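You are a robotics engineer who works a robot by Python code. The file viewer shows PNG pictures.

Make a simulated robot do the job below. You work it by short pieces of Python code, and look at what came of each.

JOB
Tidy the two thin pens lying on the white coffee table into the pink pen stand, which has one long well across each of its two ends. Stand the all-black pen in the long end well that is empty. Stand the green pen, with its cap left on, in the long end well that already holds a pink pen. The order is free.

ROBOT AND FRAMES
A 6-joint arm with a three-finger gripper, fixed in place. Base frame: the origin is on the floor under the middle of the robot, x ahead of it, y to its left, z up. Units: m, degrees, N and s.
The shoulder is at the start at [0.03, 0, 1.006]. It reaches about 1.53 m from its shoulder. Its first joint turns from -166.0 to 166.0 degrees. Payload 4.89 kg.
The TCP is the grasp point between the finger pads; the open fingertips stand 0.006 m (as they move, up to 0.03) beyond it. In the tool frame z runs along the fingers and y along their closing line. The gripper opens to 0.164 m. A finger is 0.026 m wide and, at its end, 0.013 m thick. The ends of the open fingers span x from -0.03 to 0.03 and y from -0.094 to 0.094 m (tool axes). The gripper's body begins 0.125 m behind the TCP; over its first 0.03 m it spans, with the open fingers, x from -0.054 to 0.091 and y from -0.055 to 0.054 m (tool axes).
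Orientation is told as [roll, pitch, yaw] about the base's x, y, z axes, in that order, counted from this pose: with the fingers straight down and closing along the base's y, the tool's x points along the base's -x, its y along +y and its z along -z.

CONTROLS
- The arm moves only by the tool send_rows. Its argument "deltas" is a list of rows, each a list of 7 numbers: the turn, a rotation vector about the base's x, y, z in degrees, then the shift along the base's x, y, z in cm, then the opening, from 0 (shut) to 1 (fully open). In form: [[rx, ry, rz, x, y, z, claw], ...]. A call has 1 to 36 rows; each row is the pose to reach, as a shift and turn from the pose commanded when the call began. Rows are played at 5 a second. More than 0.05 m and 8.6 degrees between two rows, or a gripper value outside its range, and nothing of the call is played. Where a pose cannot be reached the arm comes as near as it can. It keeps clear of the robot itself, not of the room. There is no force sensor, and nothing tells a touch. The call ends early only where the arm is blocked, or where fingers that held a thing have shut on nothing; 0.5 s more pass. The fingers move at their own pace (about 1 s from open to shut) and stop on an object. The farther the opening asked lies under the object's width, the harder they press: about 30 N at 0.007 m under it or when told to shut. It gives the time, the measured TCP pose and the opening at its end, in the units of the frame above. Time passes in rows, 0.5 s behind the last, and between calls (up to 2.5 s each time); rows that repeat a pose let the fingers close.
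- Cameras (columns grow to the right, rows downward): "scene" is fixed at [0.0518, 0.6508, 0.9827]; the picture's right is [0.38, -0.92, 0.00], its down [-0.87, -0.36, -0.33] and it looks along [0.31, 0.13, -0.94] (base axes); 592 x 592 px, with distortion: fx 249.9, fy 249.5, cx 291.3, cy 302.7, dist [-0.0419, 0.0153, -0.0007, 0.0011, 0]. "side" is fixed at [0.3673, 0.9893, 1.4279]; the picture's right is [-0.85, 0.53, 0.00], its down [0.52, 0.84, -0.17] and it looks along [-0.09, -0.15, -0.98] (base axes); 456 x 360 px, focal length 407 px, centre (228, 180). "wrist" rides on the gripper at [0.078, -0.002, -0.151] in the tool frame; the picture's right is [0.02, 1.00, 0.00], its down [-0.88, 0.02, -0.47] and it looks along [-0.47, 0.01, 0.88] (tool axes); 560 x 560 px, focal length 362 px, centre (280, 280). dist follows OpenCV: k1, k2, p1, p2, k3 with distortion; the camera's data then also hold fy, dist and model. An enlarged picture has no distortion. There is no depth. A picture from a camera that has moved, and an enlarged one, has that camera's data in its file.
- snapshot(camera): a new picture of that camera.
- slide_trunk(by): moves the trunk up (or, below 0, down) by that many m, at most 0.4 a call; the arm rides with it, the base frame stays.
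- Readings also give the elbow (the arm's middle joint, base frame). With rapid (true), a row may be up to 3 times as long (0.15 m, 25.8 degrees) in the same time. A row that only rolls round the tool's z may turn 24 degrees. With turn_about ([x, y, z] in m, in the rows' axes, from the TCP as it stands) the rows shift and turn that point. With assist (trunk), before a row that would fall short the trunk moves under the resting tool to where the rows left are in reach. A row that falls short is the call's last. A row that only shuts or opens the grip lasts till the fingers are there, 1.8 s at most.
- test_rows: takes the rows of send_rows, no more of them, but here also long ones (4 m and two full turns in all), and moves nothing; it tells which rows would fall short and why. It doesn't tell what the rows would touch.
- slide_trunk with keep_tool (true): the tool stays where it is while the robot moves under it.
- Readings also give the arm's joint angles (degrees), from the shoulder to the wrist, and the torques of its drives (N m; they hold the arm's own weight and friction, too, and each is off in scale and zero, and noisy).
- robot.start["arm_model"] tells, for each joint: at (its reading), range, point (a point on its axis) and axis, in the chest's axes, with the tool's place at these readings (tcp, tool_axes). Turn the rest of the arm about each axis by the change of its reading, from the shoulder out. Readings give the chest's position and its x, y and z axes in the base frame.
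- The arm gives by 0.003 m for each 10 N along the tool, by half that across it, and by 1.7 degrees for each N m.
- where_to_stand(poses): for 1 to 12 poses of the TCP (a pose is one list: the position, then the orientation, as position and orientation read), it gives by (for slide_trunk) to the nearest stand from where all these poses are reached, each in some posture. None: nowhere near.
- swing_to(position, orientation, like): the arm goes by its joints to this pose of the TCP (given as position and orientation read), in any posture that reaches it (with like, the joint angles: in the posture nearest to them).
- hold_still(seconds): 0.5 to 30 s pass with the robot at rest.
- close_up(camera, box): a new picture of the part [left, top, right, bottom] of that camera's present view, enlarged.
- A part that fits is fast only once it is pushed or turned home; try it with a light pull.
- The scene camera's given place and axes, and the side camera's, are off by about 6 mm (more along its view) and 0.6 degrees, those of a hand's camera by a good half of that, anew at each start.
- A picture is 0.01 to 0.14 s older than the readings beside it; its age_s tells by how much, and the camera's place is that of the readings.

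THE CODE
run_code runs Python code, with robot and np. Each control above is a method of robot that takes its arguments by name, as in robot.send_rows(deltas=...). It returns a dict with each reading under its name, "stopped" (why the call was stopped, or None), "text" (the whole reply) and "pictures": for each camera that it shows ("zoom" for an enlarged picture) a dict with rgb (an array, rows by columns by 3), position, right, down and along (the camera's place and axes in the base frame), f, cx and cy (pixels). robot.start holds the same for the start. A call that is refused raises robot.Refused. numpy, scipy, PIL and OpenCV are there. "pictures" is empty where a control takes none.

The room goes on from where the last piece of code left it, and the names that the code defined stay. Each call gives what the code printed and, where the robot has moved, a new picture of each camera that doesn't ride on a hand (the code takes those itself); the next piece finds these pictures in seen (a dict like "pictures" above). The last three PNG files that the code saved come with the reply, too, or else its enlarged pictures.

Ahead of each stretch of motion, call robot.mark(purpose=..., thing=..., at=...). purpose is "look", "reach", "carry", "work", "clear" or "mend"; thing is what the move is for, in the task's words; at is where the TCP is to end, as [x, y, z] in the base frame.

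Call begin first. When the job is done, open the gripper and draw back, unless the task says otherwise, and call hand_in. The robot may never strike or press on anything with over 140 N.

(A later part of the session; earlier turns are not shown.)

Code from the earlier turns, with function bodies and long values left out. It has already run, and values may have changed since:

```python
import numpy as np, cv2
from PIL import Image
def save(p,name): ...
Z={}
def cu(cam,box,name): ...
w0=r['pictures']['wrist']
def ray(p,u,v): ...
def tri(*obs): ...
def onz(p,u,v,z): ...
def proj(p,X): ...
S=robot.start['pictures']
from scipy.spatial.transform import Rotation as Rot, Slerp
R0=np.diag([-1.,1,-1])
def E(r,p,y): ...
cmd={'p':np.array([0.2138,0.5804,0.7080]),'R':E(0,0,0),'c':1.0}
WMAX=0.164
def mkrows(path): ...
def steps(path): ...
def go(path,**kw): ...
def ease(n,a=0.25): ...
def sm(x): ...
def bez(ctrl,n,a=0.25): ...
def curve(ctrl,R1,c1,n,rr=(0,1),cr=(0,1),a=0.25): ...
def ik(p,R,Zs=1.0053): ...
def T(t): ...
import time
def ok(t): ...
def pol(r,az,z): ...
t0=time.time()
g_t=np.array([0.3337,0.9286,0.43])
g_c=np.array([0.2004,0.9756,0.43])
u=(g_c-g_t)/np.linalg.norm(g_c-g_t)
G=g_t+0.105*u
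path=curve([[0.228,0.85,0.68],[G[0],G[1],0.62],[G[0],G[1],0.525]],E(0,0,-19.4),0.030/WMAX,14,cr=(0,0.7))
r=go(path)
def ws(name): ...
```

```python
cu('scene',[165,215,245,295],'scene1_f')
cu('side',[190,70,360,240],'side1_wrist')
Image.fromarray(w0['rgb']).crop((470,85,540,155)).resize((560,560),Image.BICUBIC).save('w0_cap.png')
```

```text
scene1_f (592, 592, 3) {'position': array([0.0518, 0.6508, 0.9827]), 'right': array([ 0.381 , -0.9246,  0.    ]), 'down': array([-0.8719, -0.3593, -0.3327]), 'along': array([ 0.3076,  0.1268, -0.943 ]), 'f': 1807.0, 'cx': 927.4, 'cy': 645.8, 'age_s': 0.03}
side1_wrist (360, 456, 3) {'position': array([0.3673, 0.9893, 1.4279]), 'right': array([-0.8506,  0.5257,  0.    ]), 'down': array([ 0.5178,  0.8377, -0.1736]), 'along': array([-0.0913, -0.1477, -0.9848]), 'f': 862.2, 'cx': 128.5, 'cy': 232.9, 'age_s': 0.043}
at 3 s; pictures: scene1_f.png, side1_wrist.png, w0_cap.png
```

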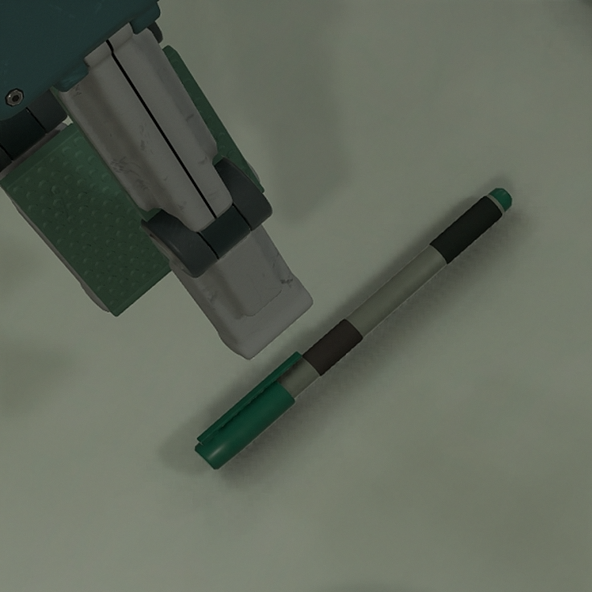

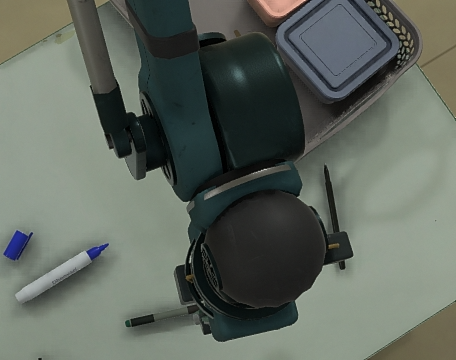

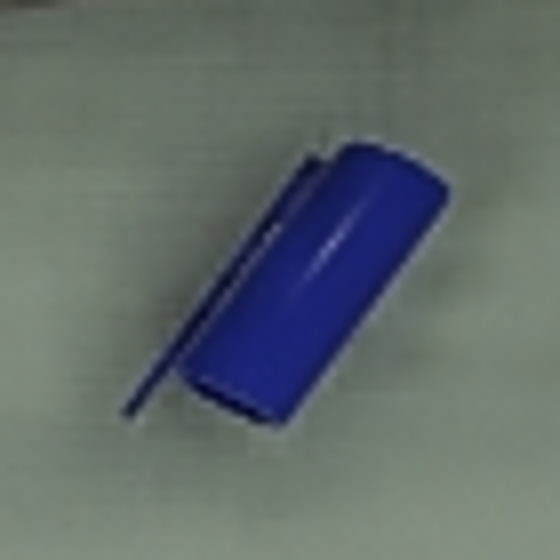

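```python
from scipy.optimize import least_squares
Z['w0']=w0;Z['side0']=S['side'];Z['scene0']=S['scene']
POSE={'w0':(np.array(robot.start['position']),E(*robot.start['orientation'])),'w1':(np.array(r['position']),E(*r['orientation']))}
OBS=[('g_tail','side_green',57,222,2),('g_tail','scene_green',434,156,3),('g_tail','w1_pen',284,512,4),
('g_cap','side_green',397,148,2),('g_cap','scene_green',130,422,2),('g_cap','w1_pen',299,29,1.5),
('g_b1','side_green',138,205,2),('g_b1','scene_green',365,217,3),('g_b1','w1_pen',287,424,3),
('g_b2','side_green',233,183,2),('g_b2','scene_green',281,292,3),('g_b2','w1_pen',290.5,294,2),
('b_tail','side_black',253,325,2),('b_tail','scene_black',159,142,3),
('b_sh','side_black',212,78,2),('b_sh','scene_black',343,380,3),
('div1a','side_stand',140,135,2),('div1a','scene_stand',403,217,2),
('div1b','side_stand',218,275,2),('div1b','scene_stand',214,159,2),
('div2a','side_stand',235,77,2),('div2a','scene_stand',338,317,3),
('div2b','side_stand',313,214,2),('div2b','scene_stand',148,259,2),
('m1','w0_mark',258,92,1.5),('m1','side_mark',359,69,1.5),('m1','scene_mark',269,502,1.5),('m1','w1_mark',66,338,2),
('m2','w0_mark',516,129,1.5),('m2','side_mark',412,208.5,1.5),('m2','scene_mark',80,408,1.5),('m2','w1_mark',350,310,2),
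('m3','w0_mark',294,493,1.5),('m3','side_mark',94,320,1.5),('m3','scene_mark',329,124,1.5),
('bcap','w0',470+395/8,85+165/8,0.8),('bcap','w1_cap',260,124,3),
('bclip','w0',470+126/8,85+416/8,0.6),('bclip','w1_cap',263,457,3),('bclip','scene1',541,533,2),
]
# points on the fingers: (picture, u, v, tool x, tool y, key of tool z)
FOBS=[('w1_pen',186,238,0.013,-0.0149,'z30',2.5),('w1_pen',188,362,-0.013,-0.0149,'z30',3),('w1_pen',354,150,0.030,0.0149,'z30',2.5),('w1_pen',346,283,0.004,0.0149,'z30',3),('w1_pen',344,325,-0.004,0.0149,'z30',3),('w1_pen',337,440,-0.030,0.0149,'z30',3),
('w0',97,238,0.013,-0.0819,'z164',1.5),('w0',107,287,-0.013,-0.0819,'z164',1.5),('w0',461,210,0.03,0.0819,'z164',1.5),('w0',447,262,0.004,0.0819,'z164',1.5),('w0',443,278,-0.004,0.0819,'z164',1.5),('w0',432,321,-0.03,0.0819,'z164',1.5)]
def camof(n): return 'wrist' if n[0]=='w' else ('side' if n.startswith('side') else 'scene')
def corr(n,C):
    p=dict(Z[n]);c=camof(n);d=C[c];A=np.array([p['right'],p['down'],p['along']]).T
    A2=A@Rot.from_rotvec(d[3:]).as_matrix();pos=p['position']+A@d[:3]
    k=n.split('_')[0]
    if c=='wrist' and k in C:
        e=C[k];Re=Rot.from_rotvec(e[3:]).as_matrix();pos=POSE[k][0]+e[:3]+Re@(pos-POSE[k][0]);A2=Re@A2
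    p['position']=pos;p['right'],p['down'],p['along']=A2.T
    return p
def toolpose(k,C):
    e=C.get(k,np.zeros(6));return POSE[k][0]+e[:3],Rot.from_rotvec(e[3:]).as_matrix()@POSE[k][1].as_matrix()@R0
def BA(show=True):
    names=sorted({o[0] for o in OBS});cams=['wrist','side','scene']+list(POSE);zk=sorted({f[5] for f in FOBS})
    X0=[tri(*[(Z[o[1]],o[2],o[3]) for o in OBS if o[0]==n])[0] for n in names]
    x0=np.r_[np.zeros(6*len(cams)),np.ravel(X0),[0.02]*len(zk)]
    def un(x):
        C={c:x[6*i:6*i+6] for i,c in enumerate(cams)};k=6*len(cams)
        return C,{n:x[k+3*i:k+3*i+3] for i,n in enumerate(names)},dict(zip(zk,x[k+3*len(names):]))
    def res(x):
        C,X,zz=un(x);P={};out=[]
        for n,pic,u_,v_,s in OBS:
            if pic not in P:P[pic]=corr(pic,C)
            out+=list((proj(P[pic],X[n])-[u_,v_])/s)
        for pic,u_,v_,tx,ty,k,s in FOBS:
            if pic not in P:P[pic]=corr(pic,C)
            p_,R_=toolpose(pic.split('_')[0],C);out+=list((proj(P[pic],p_+R_@[tx,ty,zz[k]])-[u_,v_])/s)
        out+=list(C['wrist']/[.002,.002,.003,.004,.004,.004])
        for c in('side','scene'):out+=list(C[c]/[.004,.004,.007,.007,.007,.007])
        for c in POSE:out+=list(C[c]/[.0005,.0005,.0005,.002,.002,.002])
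        out.append((zz['z164']-0.006)/0.001)
        return np.array(out)
    s=least_squares(res,x0,x_scale=0.001);C,X,zz=un(s.x)
    sd=np.sqrt(np.diag(np.linalg.inv(s.jac.T@s.jac)));_,SX,sz=un(sd)
    if show:
        print('cost',s.cost,'n',len(s.fun)-len(x0),'max',np.abs(s.fun).max(),np.abs(s.fun).argmax()//2)
        for c in C:print(c,C[c][:3]*1000,np.degrees(C[c][3:]))
        for n in X:print(n,X[n],(SX[n]*1000).round(1))
        print(zz,sz)
    return C,X,zz
C,X,zz=BA()
```

```text
cost 7.373625716620125 n 58 max 1.128560929344146 53
wrist [2.0391 1.4812 3.3857] [-0.0325  0.0508 -0.0377]
side [0.6261 1.8299 5.2113] [-0.2825  0.1628  0.0001]
scene [-1.7105 -0.3832  2.5415] [-0.0755 -0.2035 -0.181 ]
w0 [-0.1185 -0.1051 -0.0599] [-0.0407  0.0401  0.0022]
w1 [0.1154 0.0514 0.1012] [-0.0014 -0.0332  0.0223]
b_sh [0.0396 0.919  0.4205] [1.3 1.3 3.7]
b_tail [0.0838 1.0148 0.4208] [1.2 1.3 3.4]
bcap [0.1507 0.8405 0.4242] [0.8 1.  1.7]
bclip [0.1831 0.8159 0.4192] [0.8 0.9 1.5]
div1a [0.5816 0.9353 0.5166] [2.  1.4 2.6]
div1b [0.582  1.0253 0.5163] [1.9 1.5 2.6]
div2a [0.5189 0.936  0.5176] [1.8 1.3 2.7]
div2b [0.5197 1.0251 0.5156] [1.7 1.4 2.6]
g_b1 [0.3024 0.9465 0.4223] [1.1 0.9 2.4]
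g_b2 [0.2645 0.9596 0.4219] [1.  0.8 2.4]
g_cap [0.2001 0.9823 0.423 ] [0.8 0.7 2.7]
g_tail [0.334  0.9354 0.4207] [1.2 0.9 2.4]
m1 [0.5114 0.7588 0.4254] [1.4 1.  2.1]
m2 [0.5277 0.8628 0.426 ] [1.5 1.  2.1]
m3 [0.7495 0.8141 0.4275] [2.7 1.4 3. ]
{'z164': np.float64(0.005677562084869716), 'z30': np.float64(0.028125211132271677)} {'z164': np.float64(0.0009272827977187357), 'z30': np.float64(0.0012744343454607757)}
at 3 s; pictures: none, as the robot has not moved
```

```python
g_t,g_c=X['g_tail'],X['g_cap'];u=(g_c-g_t);u[2]=0;Lg=np.linalg.norm(u);u/=Lg
yawg=np.degrees(np.arctan2(-u[1],-u[0]));G=g_t+0.106*u;print(Lg,yawg,G)
path=curve([[G[0]+0.0003,G[1],0.50],[G[0]+0.0003,G[1],0.454]],E(0,0,yawg),cmd['c'],6,a=0.4)
print(steps(path))
robot.mark(purpose='reach',thing='green pen',at=[float(G[0]),float(G[1]),0.448])
r=go(path);POSE['w2']=(np.array(r['position']),E(*r['orientation']))
ws('w2');cu('wrist',[180,130,390,340],'w2_pen');cu('scene',[165,215,245,295],'scene2_f')
```

```text
0.1418348191834905 -19.31915831712049 [0.2339 0.9705 0.4207]
(6, np.float64(0.016730945069621576), np.float64(0.01646517823054314))
time: 4.9
position: [0.2354, 0.9709, 0.4548]
orientation: [0.1, 0.2, -19.2]
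gripper_width: 0.0298
joint angles: [-78.1, 71.9, 0.0, 143.3, 0.1, 89.9, 97.2]
joint torques: [-0.85, -51.97, -3.38, -29.76, -0.1, -0.28, 0.17]
elbow: [0.15, 0.5512, 1.1884]
joints allow a turn about the tool's z of: [70.0, -270.0]
trunk travel left (down, up): [-0.053, 0.337]
chest position: [0.0005, 0.0004, 1.0053]
chest axes: [[1.0, 0.0, 0.0], [0.0, 1.0, 0.0], [0.0, 0.0, 1.0]]
stopped None cmd [0.2342 0.9705 0.454 ] [  0.       0.     -19.3192]
w2 {'position': array([0.1599, 0.9943, 0.605 ]), 'right': array([0.3079, 0.9514, 0.0018]), 'down': array([ 0.8376, -0.2719,  0.4738]), 'along': array([ 0.4512, -0.1444, -0.8806]), 'f': 361.6, 'cx': 280.0, 'cy': 280.0, 'age_s': 0.019}
w2_pen (560, 560, 3) {'position': array([0.1599, 0.9943, 0.605 ]), 'right': array([0.3079, 0.9514, 0.0018]), 'down': array([ 0.8376, -0.2719,  0.4738]), 'along': array([ 0.4512, -0.1444, -0.8806]), 'f': 964.2, 'cx': 266.7, 'cy': 400.0, 'age_s': 0.019}
scene2_f (592, 592, 3) {'position': array([0.0518, 0.6508, 0.9827]), 'right': array([ 0.381 , -0.9246,  0.    ]), 'down': array([-0.8719, -0.3593, -0.3327]), 'along': array([ 0.3076,  0.1268, -0.943 ]), 'f': 1807.0, 'cx': 927.4, 'cy': 645.8, 'age_s': 0.028}
at 5 s; pictures: scene, side, w2.png, w2_pen.png, scene2_f.png
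```

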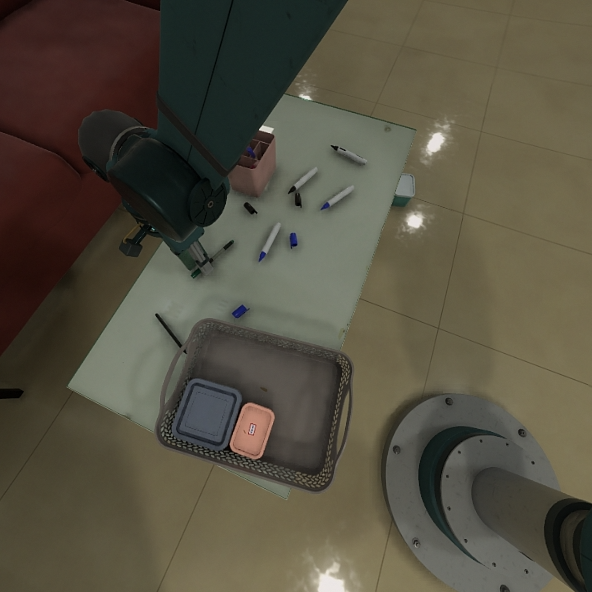

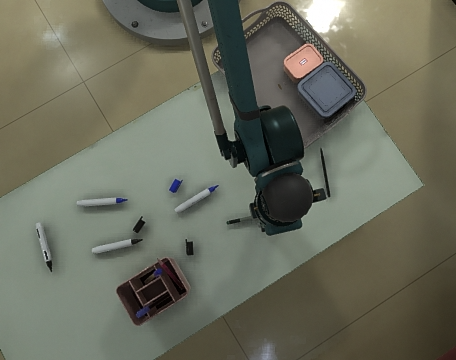

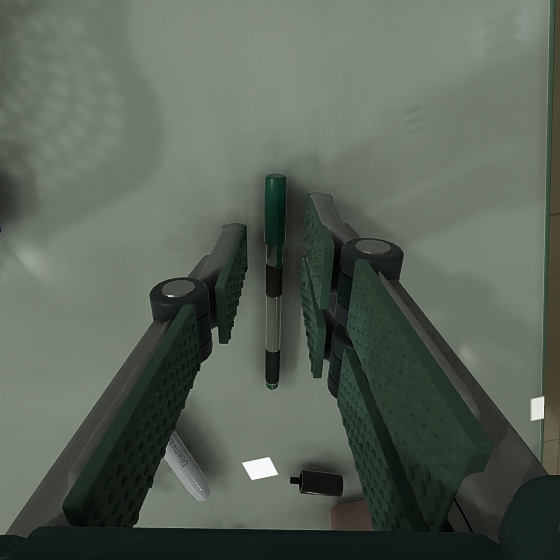

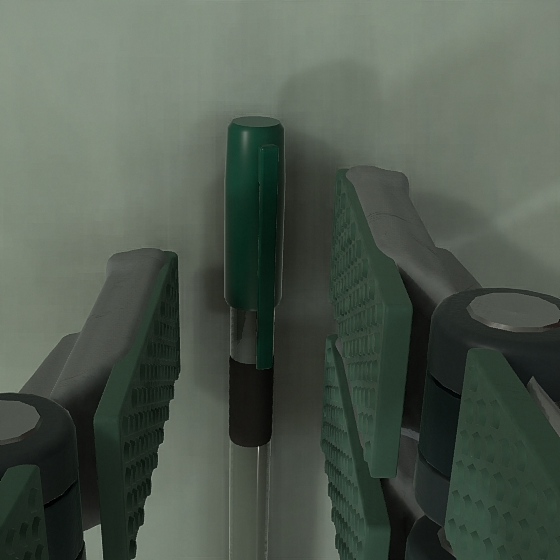

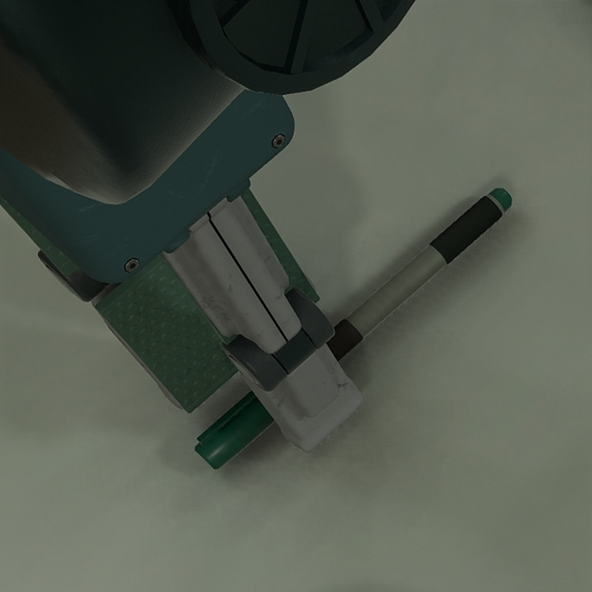

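```python
OBS+=[('g_cap','w2_pen',256,122,1.0),('g_b2','w2_pen',250,438,2),('g_b1','w2',273,350,1.2),('g_tail','w2',272,386,1.5),
('g_clip0','w2_pen',269,146,1.5),('g_clip0','w1_pen',310.5,46,1.5),('g_clip1','w2_pen',264,368,1.5),('g_clip1','w1_pen',303.5,230,1.5),
('kclip','w2',290.5,480.5,0.8),('kclip','w1_mark',420,94,1.5)]
FOBS+=[('scene1_f',116,316,0.030,0.0149,'z30',2),('scene2_f',190,413,0.030,0.0149,'z30',2)]
_tp=toolpose
def toolpose(k,C): return _tp(k.replace('scene','w').replace('side','w'),C)
C,X,zz=BA()
p_,R_=toolpose('w2',C)
for n in('g_cap','g_b2','g_tail','g_clip0','g_clip1'):print(n,R_.T@(X[n]-p_))
```

```text
cost 9.647278837396552 n 73 max 1.1444164662620437 57
wrist [1.9825 1.4697 3.2013] [ 0.0073  0.0682 -0.0292]
side [0.5321 1.6151 4.2938] [-0.2658  0.2141 -0.0382]
scene [-1.804  -0.1103  1.7356] [-0.0944 -0.2718 -0.1267]
w0 [-0.1244 -0.0137 -0.0593] [-0.016   0.0465  0.0118]
w1 [-0.0325 -0.1073  0.1433] [-0.0172 -0.0192  0.0402]
w2 [ 0.1594  0.0709 -0.0503] [-0.007  -0.015  -0.0208]
b_sh [0.0389 0.9191 0.4224] [1.1 1.1 3. ]
b_tail [0.0829 1.0148 0.4226] [1.  1.2 2.7]
bcap [0.1503 0.8407 0.4248] [0.7 0.8 1.6]
bclip [0.1826 0.8162 0.4198] [0.7 0.8 1.4]
div1a [0.5808 0.9355 0.5171] [1.9 1.3 2.3]
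div1b [0.5812 1.0255 0.517 ] [1.8 1.4 2.4]
div2a [0.5181 0.9362 0.5182] [1.7 1.3 2.5]
div2b [0.5189 1.0253 0.5164] [1.6 1.3 2.2]
g_b1 [0.3014 0.9467 0.4235] [0.9 0.6 1.7]
g_b2 [0.2636 0.9597 0.4228] [0.7 0.5 1.7]
g_cap [0.1994 0.9822 0.4251] [0.5 0.4 1.8]
g_clip0 [0.2025 0.9837 0.4331] [1.4 0.6 6.4]
g_clip1 [0.2461 0.9687 0.4274] [1.7 0.7 4.2]
g_tail [0.333  0.9356 0.4212] [0.9 0.7 1.8]
kclip [0.4377 0.9162 0.4195] [4.4 1.4 3.9]
m1 [0.5106 0.7591 0.4256] [1.3 0.9 1.8]
m2 [0.5269 0.863  0.4263] [1.3 0.9 1.9]
m3 [0.7489 0.8144 0.4275] [2.6 1.3 2.8]
{'z164': np.float64(0.005722757653663073), 'z30': np.float64(0.028605794117828213)} {'z164': np.float64(0.0009258354237028863), 'z30': np.float64(0.001216145696880675)}
g_cap [ 0.0377 -0.0013  0.0298]
g_b2 [-0.0303 -0.0014  0.0318]
g_tail [-0.1037 -0.0014  0.0332]
g_clip0 [0.0354 0.0011 0.0218]
g_clip1 [-0.0108  0.0012  0.0273]
at 5 s; pictures: none, as the robot has not moved
```

```python
p0=cmd['p'].copy();R_=cmd['R'];c0=cmd['c'];cg=0.0055/WMAX
p1=p0+[-0.0008,-0.0004,-0.007]
path=[(p0+(p1-p0)*0.6,R_,0.026/WMAX),(p1,R_,0.02/WMAX),(p1,R_,cg)]
r=go(path);POSE['w3']=(np.array(r['position']),E(*r['orientation']))
ws('w3');cu('wrist',[180,130,390,340],'w3_pen');cu('scene',[165,215,245,295],'scene3_f')
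```

```text
time: 6.4
position: [0.2344, 0.9694, 0.4464]
orientation: [0.1, 0.2, -19.2]
gripper_width: 0.0108
joint angles: [-78.1, 72.4, 0.0, 143.6, 0.0, 89.9, 97.3]
joint torques: [-1.1, -51.27, -2.65, -28.85, 0.0, -0.38, 0.12]
elbow: [0.1465, 0.5554, 1.1855]
joints allow a turn about the tool's z of: [70.0, -270.0]
trunk travel left (down, up): [-0.053, 0.337]
chest position: [0.0005, 0.0004, 1.0053]
chest axes: [[1.0, 0.0, 0.0], [0.0, 1.0, 0.0], [0.0, 0.0, 1.0]]
stopped None cmd [0.2334 0.9701 0.447 ] [  0.       0.     -19.3192]
w3 {'position': array([0.1565, 0.9928, 0.5963]), 'right': array([0.3094, 0.9509, 0.0008]), 'down': array([ 0.8384, -0.2732,  0.4718]), 'along': array([ 0.4488, -0.1453, -0.8818]), 'f': 361.6, 'cx': 280.0, 'cy': 280.0, 'age_s': 0.027}
w3_pen (560, 560, 3) {'position': array([0.1565, 0.9928, 0.5963]), 'right': array([0.3094, 0.9509, 0.0008]), 'down': array([ 0.8384, -0.2732,  0.4718]), 'along': array([ 0.4488, -0.1453, -0.8818]), 'f': 964.2, 'cx': 266.7, 'cy': 400.0, 'age_s': 0.027}
scene3_f (592, 592, 3) {'position': array([0.0518, 0.6508, 0.9827]), 'right': array([ 0.381 , -0.9246,  0.    ]), 'down': array([-0.8719, -0.3593, -0.3327]), 'along': array([ 0.3076,  0.1268, -0.943 ]), 'f': 1807.0, 'cx': 927.4, 'cy': 645.8, 'age_s': 0.036}
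at 6 s; pictures: scene, side, w3.png, w3_pen.png, scene3_f.png
```

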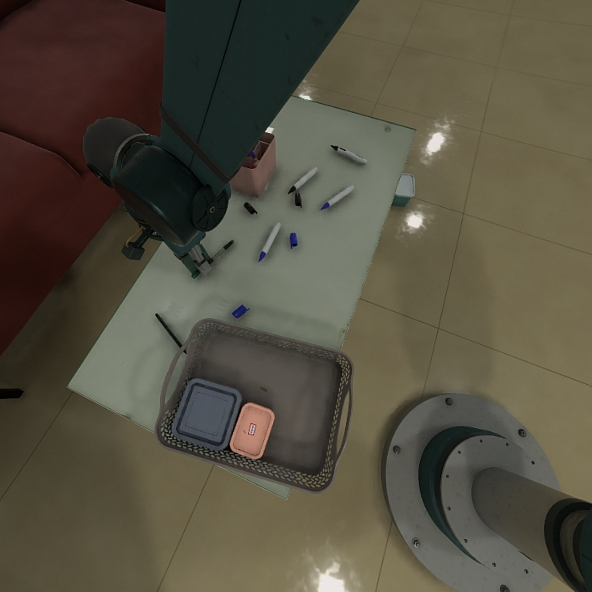

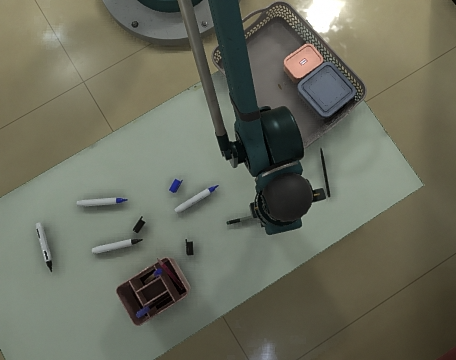

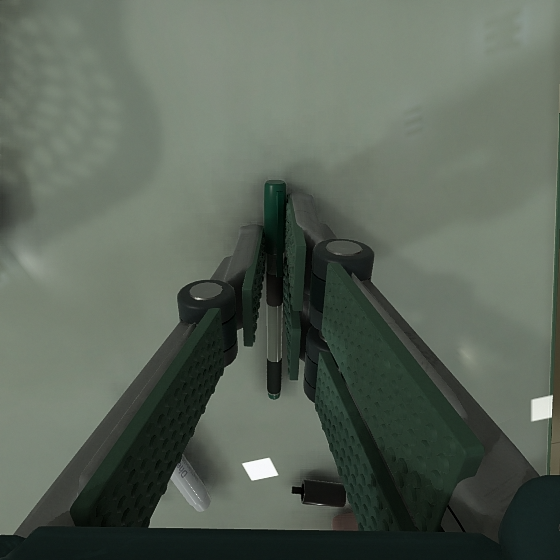

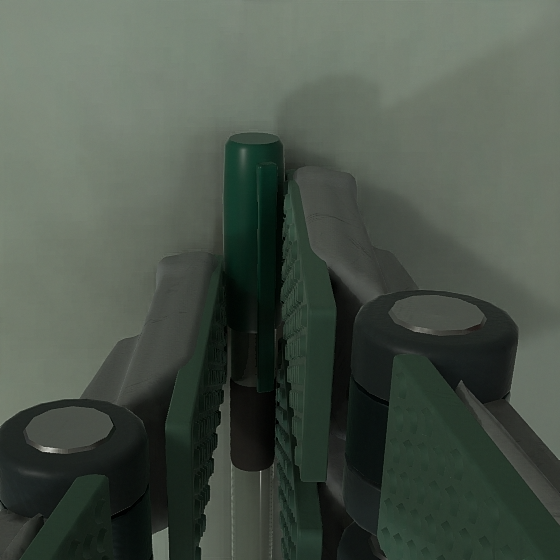

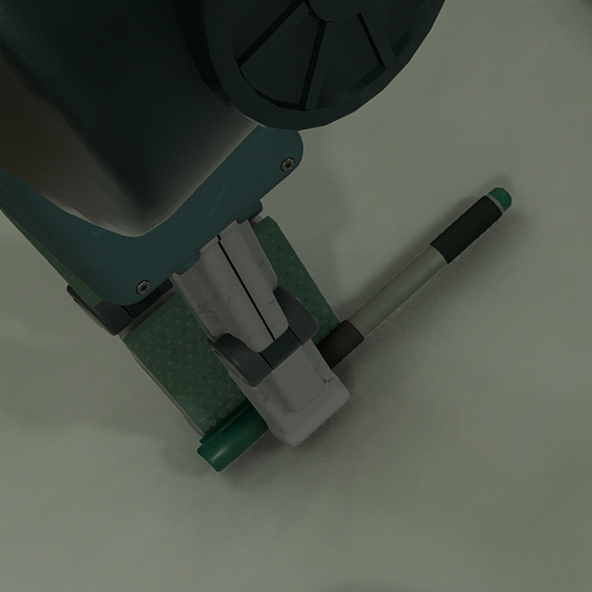

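```python
cw=corr('side_well',C);cs=corr('scene_stand',C);cd=corr('side_stand',C)
for k,(a,b) in {'blue1':((174,267),(245,72)),'blue2':((255,99),(276,245)),'pink':((246,49),(340,318))}.items():
    print(k,tri((cd,*a),(cs,*b)))
print('pink foot',onz(cw,302,239,0.426),'div base',onz(cw,285,288,0.421))
for z in (0.519,0.522):
    print('side rim',[onz(cw,u,v,z)[:2] for u,v in [(222,72),(333,262),(322,291),(150,78)]],[onz(cd,u,v,z)[:2] for u,v in [(92,178),(160,298)]])
    print('scene rim',[onz(cs,u,v,z)[:2] for u,v in [(125,322),(285,372),(112,295),(436,175),(420,152),(270,110)]])
c0_=corr('w0',C);csd=corr('side0',C)
for z in (0.485,0.495,0.505):
    print(z,[onz(c0_,u,v,z)[:2] for u,v in [(285,109),(420,92),(558,74)]],[onz(csd,u,v,z)[:2] for u,v in [(217,67),(250,105),(287,146)]])
c1=corr('side1_wrist',C)
for n,(u_,v_) in {'drum rear left':(270,33),'drum left':(303,110),'drum front left':(300,160),'link':(110,140),'lever':(135,178),'dome':(263,248)}.items():
    P=onz(c1,u_,v_,0.823);az=np.radians(78.0);d=P[:2]-[0.03,0];print(n,'radial',d@[np.cos(az),np.sin(az)]-0.985,'left',d@[-np.sin(az),np.cos(az)])
cu('scene',[70,90,250,270],'scene3_wrist')
def penR(az,lx,ly):
    up=np.array([np.tan(np.radians(lx)),np.tan(np.radians(ly)),1.]);up/=np.linalg.norm(up)
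    z=np.array([np.cos(np.radians(az)),np.sin(np.radians(az)),0]);z[2]=-(z@up)/up[2];z/=np.linalg.norm(z)
    Rt=np.c_[up,np.cross(z,up),z];return Rot.from_matrix(Rt@R0.T),Rt
tail_t=np.array([-0.1045,-0.0005,0.0255])
for az in (30,35,40):
    Rg,Rt=penR(az,-1,9);p=np.array([0.511,0.992,0.456])-Rt@tail_t;print(az,p,ik(p,Rg),p-0.297*Rt[:,2],Rg.as_euler('xyz',degrees=True))
```

```text
blue1 (array([0.591 , 1.0081, 0.552 ]), [np.float64(7.2798018293158805e-06), np.float64(7.27980182913106e-06)])
blue2 (array([0.5091, 0.9542, 0.5516]), [np.float64(4.5739944076621265e-05), np.float64(4.573994407633702e-05)])
pink (array([0.5028, 0.9266, 0.5329]), [np.float64(0.0002516222899000096), np.float64(0.00025162228989993366)])
pink foot [0.5032 1.0109 0.426 ] div base [0.5192 1.0237 0.421 ]
side rim [array([0.4852, 0.9431]), array([0.4851, 1.0218]), array([0.4936, 1.0283]), array([0.5085, 0.9312])] [array([0.615 , 0.9421]), array([0.6144, 1.0192])]
scene rim [array([0.4814, 1.0158]), array([0.4822, 0.9432]), array([0.4926, 1.0277]), array([0.6066, 0.9314]), array([0.6166, 0.9434]), array([0.6151, 1.0147])]
side rim [array([0.4848, 0.9432]), array([0.4847, 1.0216]), array([0.4932, 1.0282]), array([0.508 , 0.9314])] [array([0.6142, 0.9423]), array([0.6135, 1.0191])]
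scene rim [array([0.4786, 1.0134]), array([0.4794, 0.9413]), array([0.4897, 1.0253]), array([0.603 , 0.9296]), array([0.613 , 0.9415]), array([0.6115, 1.0123])]
0.485 [array([0.1555, 0.5869]), array([0.1389, 0.7099]), array([0.1221, 0.8306])] [array([0.1546, 0.6016]), array([0.1378, 0.7268]), array([0.1174, 0.8591])]
0.495 [array([0.155 , 0.5868]), array([0.1389, 0.7065]), array([0.1225, 0.824 ])] [array([0.1569, 0.6057]), array([0.1402, 0.7296]), array([0.12  , 0.8605])]
0.505 [array([0.1545, 0.5866]), array([0.1388, 0.703 ]), array([0.1229, 0.8173])] [array([0.1591, 0.6099]), array([0.1426, 0.7324]), array([0.1227, 0.8619])]
drum rear left radial -0.14788730552830542 left 0.06135316215549658
drum left radial -0.08488664129154988 left 0.06245624265580182
drum front left radial -0.050918322244698944 left 0.04663513994446011
link radial -0.11074553348731309 left -0.07677232367972739
lever radial -0.07829067060969797 left -0.06932879977549081
dome radial -0.0003092138746292328 left -0.0015119353072347377
scene3_wrist (592, 592, 3) {'position': array([0.0518, 0.6508, 0.9827]), 'right': array([ 0.381 , -0.9246,  0.    ]), 'down': array([-0.8719, -0.3593, -0.3327]), 'along': array([ 0.3076,  0.1268, -0.943 ]), 'f': 791.4, 'cx': 723.0, 'cy': 694.7, 'age_s': 0.036}
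30 [0.4874 0.9952 0.5609] [ -76.7   81.3  160.3  -85.    46.8 -101.7] [0.2307 0.847  0.5799] [ 66.0234  80.9464 -83.711 ]
35 [0.4887 0.9934 0.5612] [ -75.3   80.3  162.2  -83.3   40.5 -103.1] [0.2461 0.8235 0.5839] [ 60.9854  80.9464 -83.711 ]
40 [0.4901 0.9916 0.5615] [ -73.8   79.5  163.9  -81.    34.1 -105. ] [0.2634 0.8015 0.5877] [ 55.9566  80.9464 -83.711 ]
at 6 s; pictures: scene3_wrist.png
```

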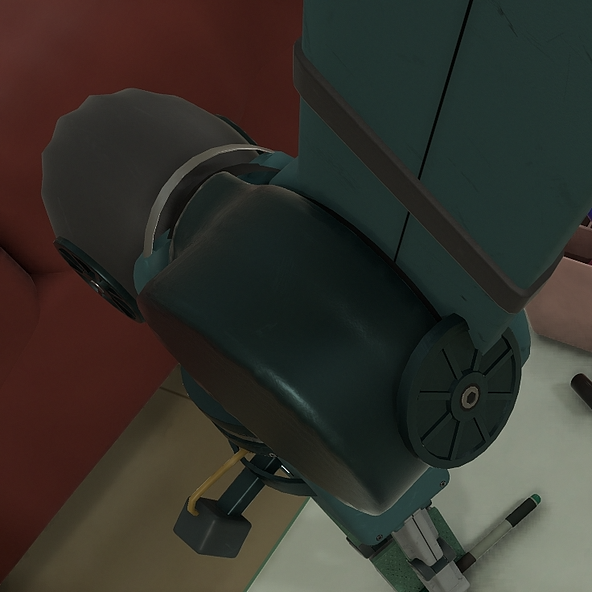

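```python
Rg,Rtg=penR(35,-1,9)
pre=np.array([0.504,1.004,0.548])-Rtg@tail_t
p0=cmd['p']
path=curve([p0+[0,0,0.15],[0.33,0.99,0.70],pre+[-0.04,0,0.04],pre],Rg,cmd['c'],20,rr=(0.12,0.97))
print(steps(path))
for p,R_,c in path:
    Rt=R_.as_matrix()@R0;print(p,'tail',p+Rt@tail_t,'wrist',p-0.297*Rt[:,2],ik(p,R_))
print(robot.test_rows(deltas=mkrows(path))['text'])
```

```text
(20, np.float64(0.02432075771796363), np.float64(9.735300932554324))
[0.2335 0.9701 0.4508] tail [0.3319 0.935  0.4253] wrist [0.2335 0.9701 0.7478] [-78.2  72.2 143.3   0.   90.   97.5]
[0.2338 0.9701 0.4619] tail [0.3322 0.9351 0.4364] wrist [0.2338 0.9701 0.7589] [-78.1  71.3 142.9   0.   90.   97.5]
[0.2351 0.9704 0.479 ] tail [0.3333 0.9348 0.4531] wrist [0.2353 0.9679 0.7759] [-78.   69.8 142.5   0.1  89.5  97.8]
[0.2382 0.971  0.5003] tail [0.3346 0.9323 0.4723] wrist [0.2389 0.9539 0.7968] [-77.6  67.3 143.    0.8  86.8 100. ]
[0.2436 0.9721 0.5236] tail [0.3364 0.9284 0.4915] wrist [0.2436 0.9293 0.8175] [-77.1  64.3 144.3   1.9  81.9 103.9]
[0.2511 0.9735 0.5467] tail [0.3389 0.9243 0.5086] wrist [0.2472 0.8981 0.8339] [-76.4  61.4 146.3   2.8  75.5 109.1]
[0.2608 0.9754 0.5689] tail [0.3423 0.9216 0.5237] wrist [0.2487 0.8659 0.8447] [-75.8  58.9 148.5   3.1  68.4 115. ]
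[0.2728 0.9776 0.59  ] tail [0.3475 0.9209 0.5373] wrist [0.2484 0.8368 0.8504] [-75.4  57.  150.7   2.6  61.4 121.4]
[0.2869 0.9801 0.6096] tail [0.3545 0.9223 0.5491] wrist [0.2468 0.8117 0.851 ] [-75.   55.9 152.9   1.1  54.4 128.6]
[0.3032 0.9829 0.6275] tail [0.3636 0.9257 0.5593] wrist [0.2442 0.7916 0.8468] [-74.9  55.4 154.9  -1.8  47.6 136.9]
[0.3215 0.986  0.6432] tail [0.3748 0.9312 0.5675] wrist [0.2411 0.7768 0.8381] [-74.8  55.5 156.7  -6.7  41.4 146.9]
[0.3416 0.9893 0.6564] tail [0.3882 0.9386 0.5737] wrist [0.2379 0.768  0.8252] [-74.9  56.4 158.3 -14.1  35.9 159.4]
[0.3634 0.9926 0.6666] tail [0.4037 0.9476 0.5776] wrist [0.2351 0.7654 0.8084] [-75.   57.8 159.6 -24.7  31.7 174.9]
[0.3865 0.9959 0.6735] tail [0.4212 0.9581 0.579 ] wrist [0.233  0.769  0.7882] [ -75.2   59.8  160.4  -38.3   29.5 -166.7]
[0.4104 0.9991 0.6765] tail [0.4404 0.9696 0.5775] wrist [0.2319 0.7787 0.7647] [ -75.5   62.2  160.8  -53.1   29.6 -147. ]
[0.4341 1.0019 0.6752] tail [0.4604 0.9815 0.5729] wrist [0.2318 0.7939 0.7386] [ -75.7   65.1  160.6  -66.4   32.2 -129.1]
[0.4548 1.0039 0.6698] tail [0.4788 0.9923 0.5656] wrist [0.2328 0.8115 0.713 ] [ -76.    68.   160.   -75.7   35.9 -115.6]
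[0.4701 1.005  0.6623] tail [0.4929 1.     0.5573] wrist [0.2346 0.8266 0.6919] [ -76.1   70.4  159.4  -80.9   39.3 -107.1]
[0.4789 1.0053 0.6558] tail [0.5013 1.0037 0.5506] wrist [0.2369 0.8347 0.679 ] [ -76.1   71.9  158.9  -83.2   41.1 -103.3]
[0.4817 1.0054 0.6532] tail [0.504 1.004 0.548] wrist [0.2391 0.8355 0.6759] [ -76.    72.2  158.9  -83.3   41.1 -103. ]
would fall short: row 14, 15, 16, 17, 18, 19, 20 (row 14: joint 6 at its end (1 is at the shoulder); short by 0.023 m and 11.0 degrees; another posture of the arm reaches the last pose; with assist the robot looks for a place from which the rows are in reach)
at 6 s; pictures: scene, side
```

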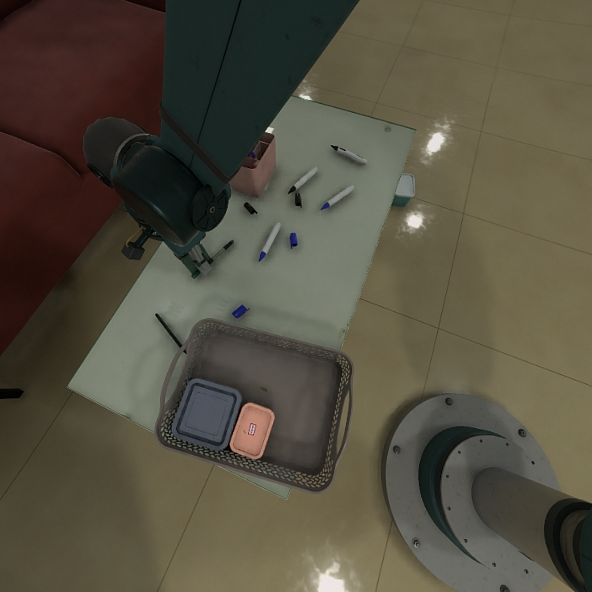

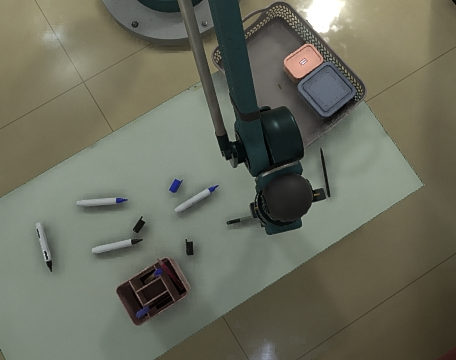

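```python
Rg,Rtg=penR(116,-1.5,10)
pre=np.array([0.504,1.005,0.548])-Rtg@tail_t
fin=np.array([0.511,0.991,0.462])-Rtg@tail_t
p0=cmd['p']
path=curve([p0+[0,0,0.15],[0.33,0.99,0.70],pre+[-0.04,0,0.04],pre],Rg,cmd['c'],18,rr=(0.12,0.97))
print(steps(path))
for p,R_,c in path+[(fin,Rg,cg)]:
    Rt=R_.as_matrix()@R0;print(p,'tail',p+Rt@tail_t,'wrist',p-0.297*Rt[:,2],ik(p,R_))
print(robot.test_rows(deltas=mkrows(path+[((pre+fin)/2,Rg,cg),(fin,Rg,cg)]))['text'])
for n,P in {'blue2':[0.5091,0.9542,0.5516],'blue1':[0.591,1.0081,0.552],'pink':[0.5028,0.9266,0.5329]}.items():print(n,Rtg.T@(np.array(P)-fin))
```

```text
(18, np.float64(0.028836451586951386), np.float64(7.295704495633239))
[0.2335 0.9701 0.452 ] tail [0.3319 0.935  0.4265] wrist [0.2335 0.9701 0.749 ] [-78.2  72.1 143.3   0.   90.   97.5]
[0.2341 0.9702 0.4664] tail [0.3325 0.9351 0.4409] wrist [0.2341 0.9702 0.7634] [-78.1  70.9 142.8   0.   90.   97.4]
[0.2363 0.9706 0.4883] tail [0.3341 0.9351 0.4612] wrist [0.2401 0.9674 0.7853] [-77.7  69.1 142.1   0.8  89.6  97.5]
[0.2415 0.9716 0.5148] tail [0.3369 0.9344 0.4818] wrist [0.2585 0.9567 0.8109] [-76.6  66.7 141.7   3.9  88.   97.9]
[0.25   0.9731 0.5422] tail [0.341  0.9341 0.5003] wrist [0.2871 0.9392 0.8349] [-74.7  64.2 141.6   8.7  85.6  98.4]
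[0.2618 0.9751 0.5684] tail [0.3467 0.9347 0.5161] wrist [0.3212 0.9178 0.8537] [-72.4  62.1 141.7  14.5  82.9  98.6]
[0.277  0.9775 0.5929] tail [0.3546 0.9369 0.5304] wrist [0.357  0.8956 0.8669] [-69.9  60.5 141.9  20.7  80.4  98.5]
[0.2952 0.9803 0.615 ] tail [0.3647 0.9406 0.5431] wrist [0.3935 0.8737 0.8742] [-67.4  59.5 142.2  26.9  78.2  98.2]
[0.3164 0.9832 0.6344] tail [0.377  0.9456 0.5539] wrist [0.4301 0.8522 0.8754] [-64.8  59.1 142.5  33.4  76.3  97.8]
[0.34   0.9863 0.6506] tail [0.3913 0.9518 0.5625] wrist [0.4662 0.8316 0.8705] [-62.3  59.3 143.   39.9  74.7  97.4]
[0.3657 0.9893 0.6632] tail [0.4072 0.9591 0.5687] wrist [0.501  0.812  0.8594] [-59.9  60.2 143.6  46.4  73.3  97. ]
[0.393  0.9923 0.6722] tail [0.4244 0.9673 0.5724] wrist [0.534  0.7938 0.8422] [-57.6  61.6 144.4  53.   72.   96.8]
[0.4213 0.995  0.6771] tail [0.4425 0.9761 0.5734] wrist [0.5646 0.7771 0.8192] [-55.5  63.6 145.2  59.5  70.7  96.7]
[0.4499 0.9975 0.6776] tail [0.4611 0.9854 0.5713] wrist [0.5919 0.7623 0.7904] [-53.6  66.2 146.2  66.   69.3  96.8]
[0.4765 0.9993 0.6736] tail [0.4784 0.9943 0.5661] wrist [0.6142 0.7502 0.7582] [-52.1  69.  147.1  72.1  67.9  97.1]
[0.497  1.0004 0.6661] tail [0.4922 1.0011 0.5586] wrist [0.6294 0.742  0.7288] [-51.1  71.6 147.8  76.7  66.6  97.3]
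[0.5091 1.0007 0.6584] tail [0.5007 1.0046 0.5513] wrist [0.6379 0.738  0.7095] [-50.5  73.4 148.2  79.1  66.   97.4]
[0.5128 1.0008 0.6551] tail [0.504 1.005 0.548] wrist [0.6411 0.7376 0.7049] [-50.4  73.9 148.2  79.4  66.   97.4]
[0.5198 0.9868 0.5691] tail [0.511 0.991 0.462] wrist [0.6481 0.7236 0.6189] [-49.5  81.1 150.9  79.5  66.9  97.2]
every row is in reach
blue2 [-0.0226 -0.0227 -0.0213]
blue1 [-0.015   0.0743 -0.009 ]
pink [-0.0457 -0.0393 -0.0399]
at 6 s; pictures: scene, side
```

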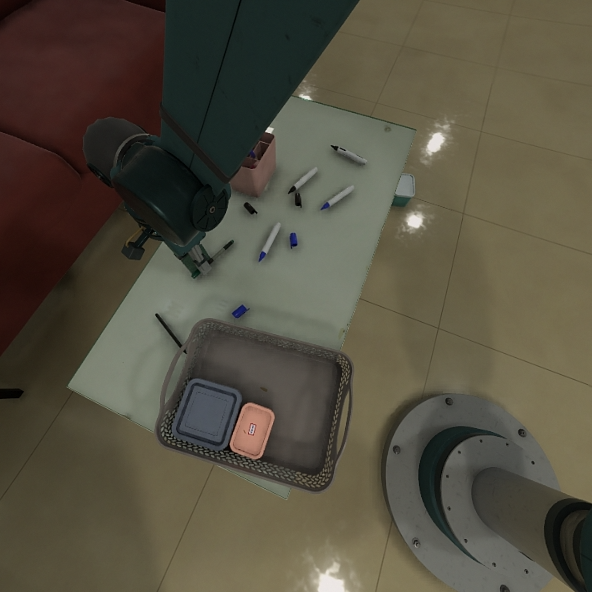

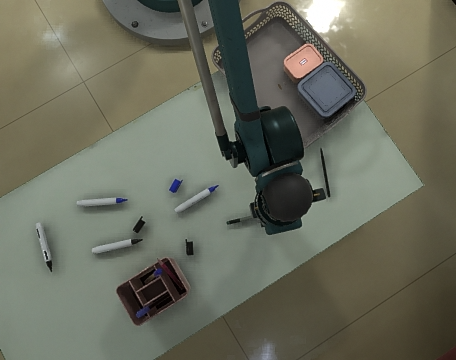

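```python
robot.mark(purpose='carry',thing='green pen',at=[float(v) for v in fin])
r=go(path);POSE['w4']=(np.array(r['position']),E(*r['orientation']))
ws('w4');cu('scene',[195,85,295,185],'scene4_s');cu('side',[105,245,200,340],'side4_s')
```

```text
time: 7.9
position: [0.2586, 0.974, 0.5639]
orientation: [4.4, 13.3, -25.8]
gripper_width: 0.0049
joint angles: [-73.1, 62.5, 0.0, 141.5, 12.5, 83.7, 98.8]
joint torques: [-3.9, -48.25, -3.3, -30.87, 0.04, -0.34, 0.05]
elbow: [0.1816, 0.504, 1.2804]
joints allow a turn about the tool's z of: [70.0, -270.0]
trunk travel left (down, up): [-0.053, 0.337]
chest position: [0.0004, 0.0003, 1.0054]
chest axes: [[1.0, 0.0006, 0.0], [-0.0006, 1.0, 0.0001], [0.0, -0.0001, 1.0]]
stopped in row 6: the held thing left the tool; the commanded pose is now the measured one
stopped stopped in row 6: the held thing left the tool; the commanded pose is now the measured one cmd [0.5128 1.0008 0.6551] [-17.2968  79.8926 -81.5529]
w4 {'position': array([0.2146, 0.9818, 0.7269]), 'right': array([0.4321, 0.8984, 0.0791]), 'down': array([ 0.8615, -0.4371,  0.2587]), 'along': array([ 0.2669, -0.0436, -0.9627]), 'f': 361.6, 'cx': 280.0, 'cy': 280.0, 'age_s': 0.045}
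scene4_s (592, 592, 3) {'position': array([0.0518, 0.6508, 0.9827]), 'right': array([ 0.381 , -0.9246,  0.    ]), 'down': array([-0.8719, -0.3593, -0.3327]), 'along': array([ 0.3076,  0.1268, -0.943 ]), 'f': 1410.3, 'cx': 565.4, 'cy': 1262.2, 'age_s': 0.021}
side4_s (360, 456, 3) {'position': array([0.3673, 0.9893, 1.4279]), 'right': array([-0.8506,  0.5257,  0.    ]), 'down': array([ 0.5178,  0.8377, -0.1736]), 'along': array([-0.0913, -0.1477, -0.9848]), 'f': 1542.8, 'cx': 514.1, 'cy': -246.3, 'age_s': 0.034}
at 8 s; pictures: scene, side, w4.png, scene4_s.png, side4_s.png
```

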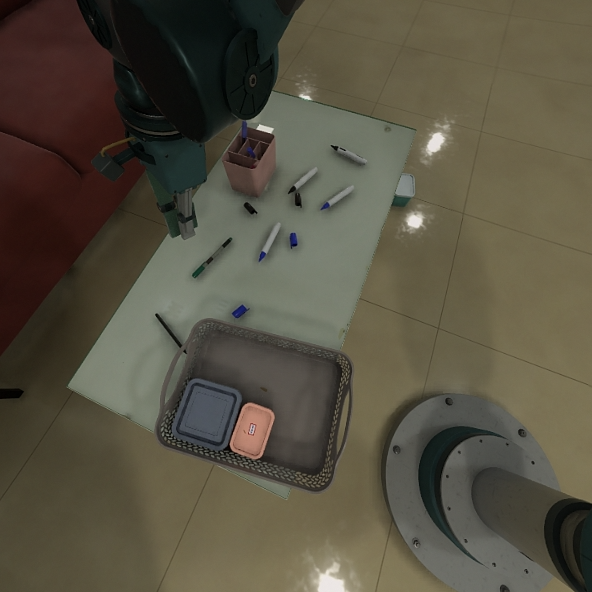

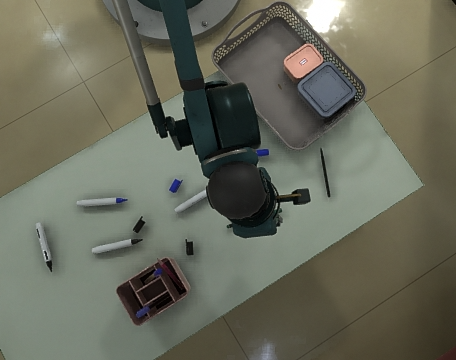

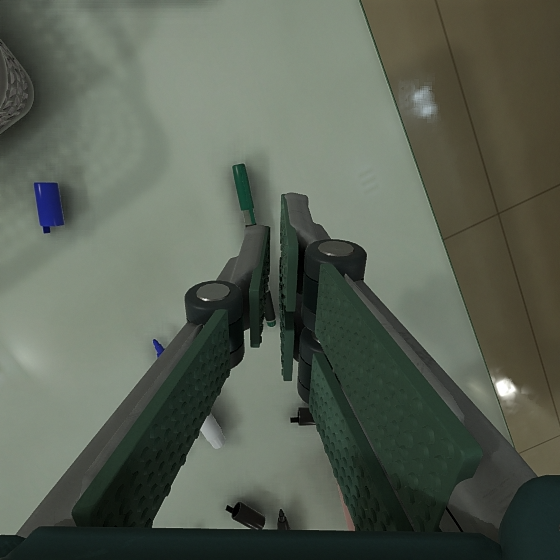

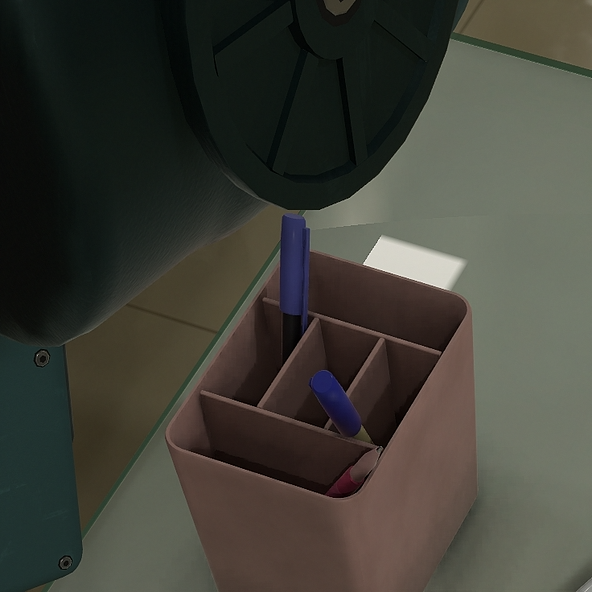

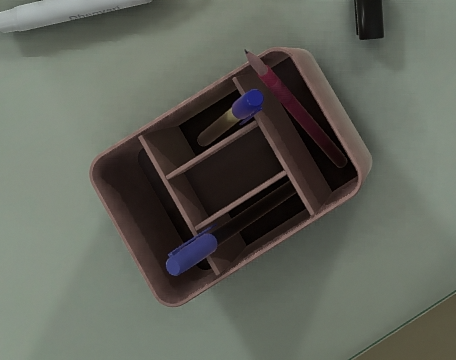

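```python
cmd['p']=np.array(r['position']);cmd['R']=E(*r['orientation'])
cu('scene',[175,220,255,300],'scene4_g');cu('wrist',[180,140,380,340],'w4_pen');cu('scene',[155,190,215,250],'scene4_f')
```

```text
scene4_g (592, 592, 3) {'position': array([0.0518, 0.6508, 0.9827]), 'right': array([ 0.381 , -0.9246,  0.    ]), 'down': array([-0.8719, -0.3593, -0.3327]), 'along': array([ 0.3076,  0.1268, -0.943 ]), 'f': 1812.7, 'cx': 855.3, 'cy': 610.0, 'age_s': 0.021}
w4_pen (560, 560, 3) {'position': array([0.2146, 0.9818, 0.7269]), 'right': array([0.4321, 0.8984, 0.0791]), 'down': array([ 0.8615, -0.4371,  0.2587]), 'along': array([ 0.2669, -0.0436, -0.9627]), 'f': 1012.4, 'cx': 280.0, 'cy': 392.0, 'age_s': 0.045}
scene4_f (592, 592, 3) {'position': array([0.0518, 0.6508, 0.9827]), 'right': array([ 0.381 , -0.9246,  0.    ]), 'down': array([-0.8719, -0.3593, -0.3327]), 'along': array([ 0.3076,  0.1268, -0.943 ]), 'f': 2377.4, 'cx': 1322.4, 'cy': 1094.9, 'age_s': 0.021}
at 8 s; pictures: scene4_g.png, w4_pen.png, scene4_f.png
```

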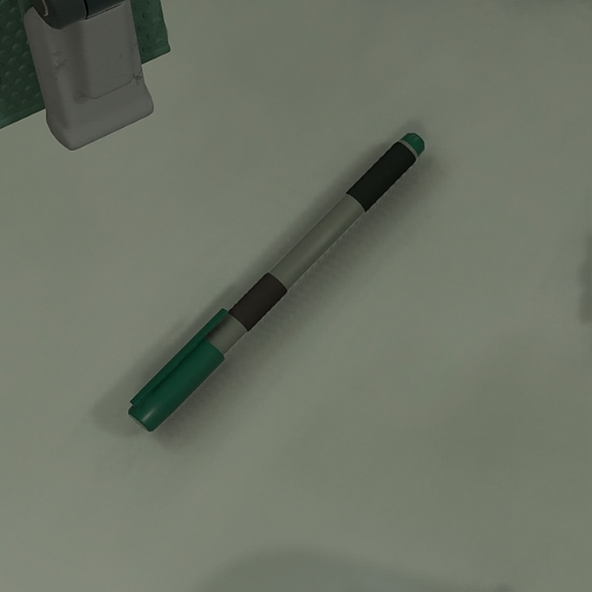

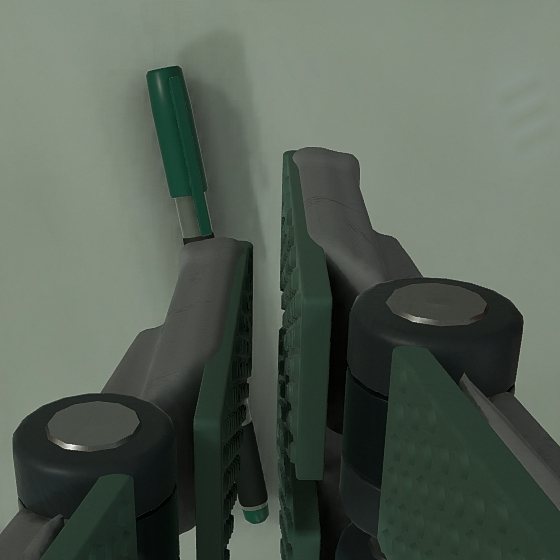

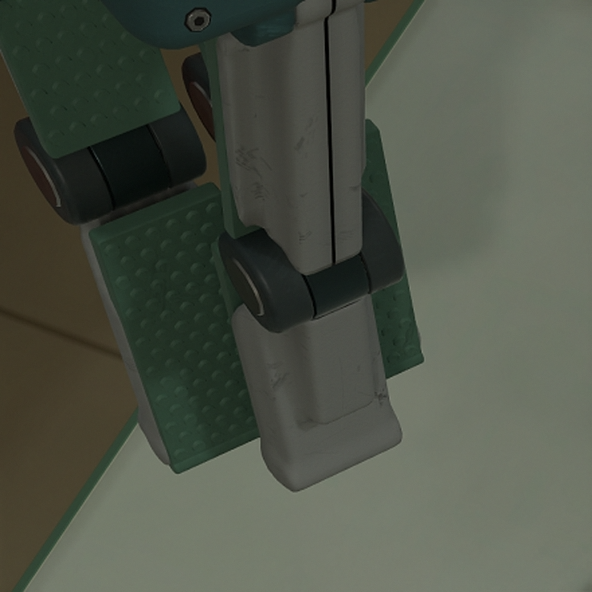

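```python
from PIL import ImageDraw
def crop(n,box,k,marks=(),gain=1.6):
    im=Image.fromarray(np.clip(Z[n]['rgb']*gain,0,255).astype(np.uint8)).crop(box).resize(((box[2]-box[0])*k,(box[3]-box[1])*k),Image.BICUBIC)
    d=ImageDraw.Draw(im)
    for x in range((box[0]+19)//20*20,box[2],20):d.line([((x-box[0])*k,0),((x-box[0])*k,8)],fill='yellow');d.text(((x-box[0])*k+2,8),str(x),fill='yellow')
    for y in range((box[1]+19)//20*20,box[3],20):d.line([(0,(y-box[1])*k),(8,(y-box[1])*k)],fill='yellow');d.text((10,(y-box[1])*k-4),str(y),fill='yellow')
    for m in marks:
        x,y=(m[0]-box[0])*k,(m[1]-box[1])*k;d.line([(x-3,y),(x+3,y)],fill='red');d.line([(x,y-3),(x,y+3)],fill='red')
    return im
def marks(pic,k,w):
    p_,R_=toolpose(k,C);c=corr(pic,C)
    return [proj(c,p_+R_@[x,y,zz['z30']]) for x,y in[(0.03,w/2),(0.004,w/2),(0.013,-w/2),(-0.013,-w/2),(0.013,-w/2-0.012),(-0.013,-w/2-0.012)]]+[proj(c,X['g_cap']+(X['g_tail']-X['g_cap'])*t) for t in np.linspace(0,1,11)]
a=crop('scene2_f',(160,340,370,490),4,marks('scene2_f','w2',0.0298));b=crop('scene3_f',(160,340,370,490),4,marks('scene3_f','w3',0.011))
im=Image.new('RGB',(840,1200));im.paste(a,(0,0));im.paste(b,(0,600));im.save('a.png')
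crop('w2_pen',(150,100,380,400),4,marks('w2_pen','w2',0.0298)).save('b.png')
crop('w3_pen',(150,100,380,400),4,marks('w3_pen','w3',0.011)).save('c.png')
```

```text
at 8 s; pictures: a.png, b.png, c.png
```

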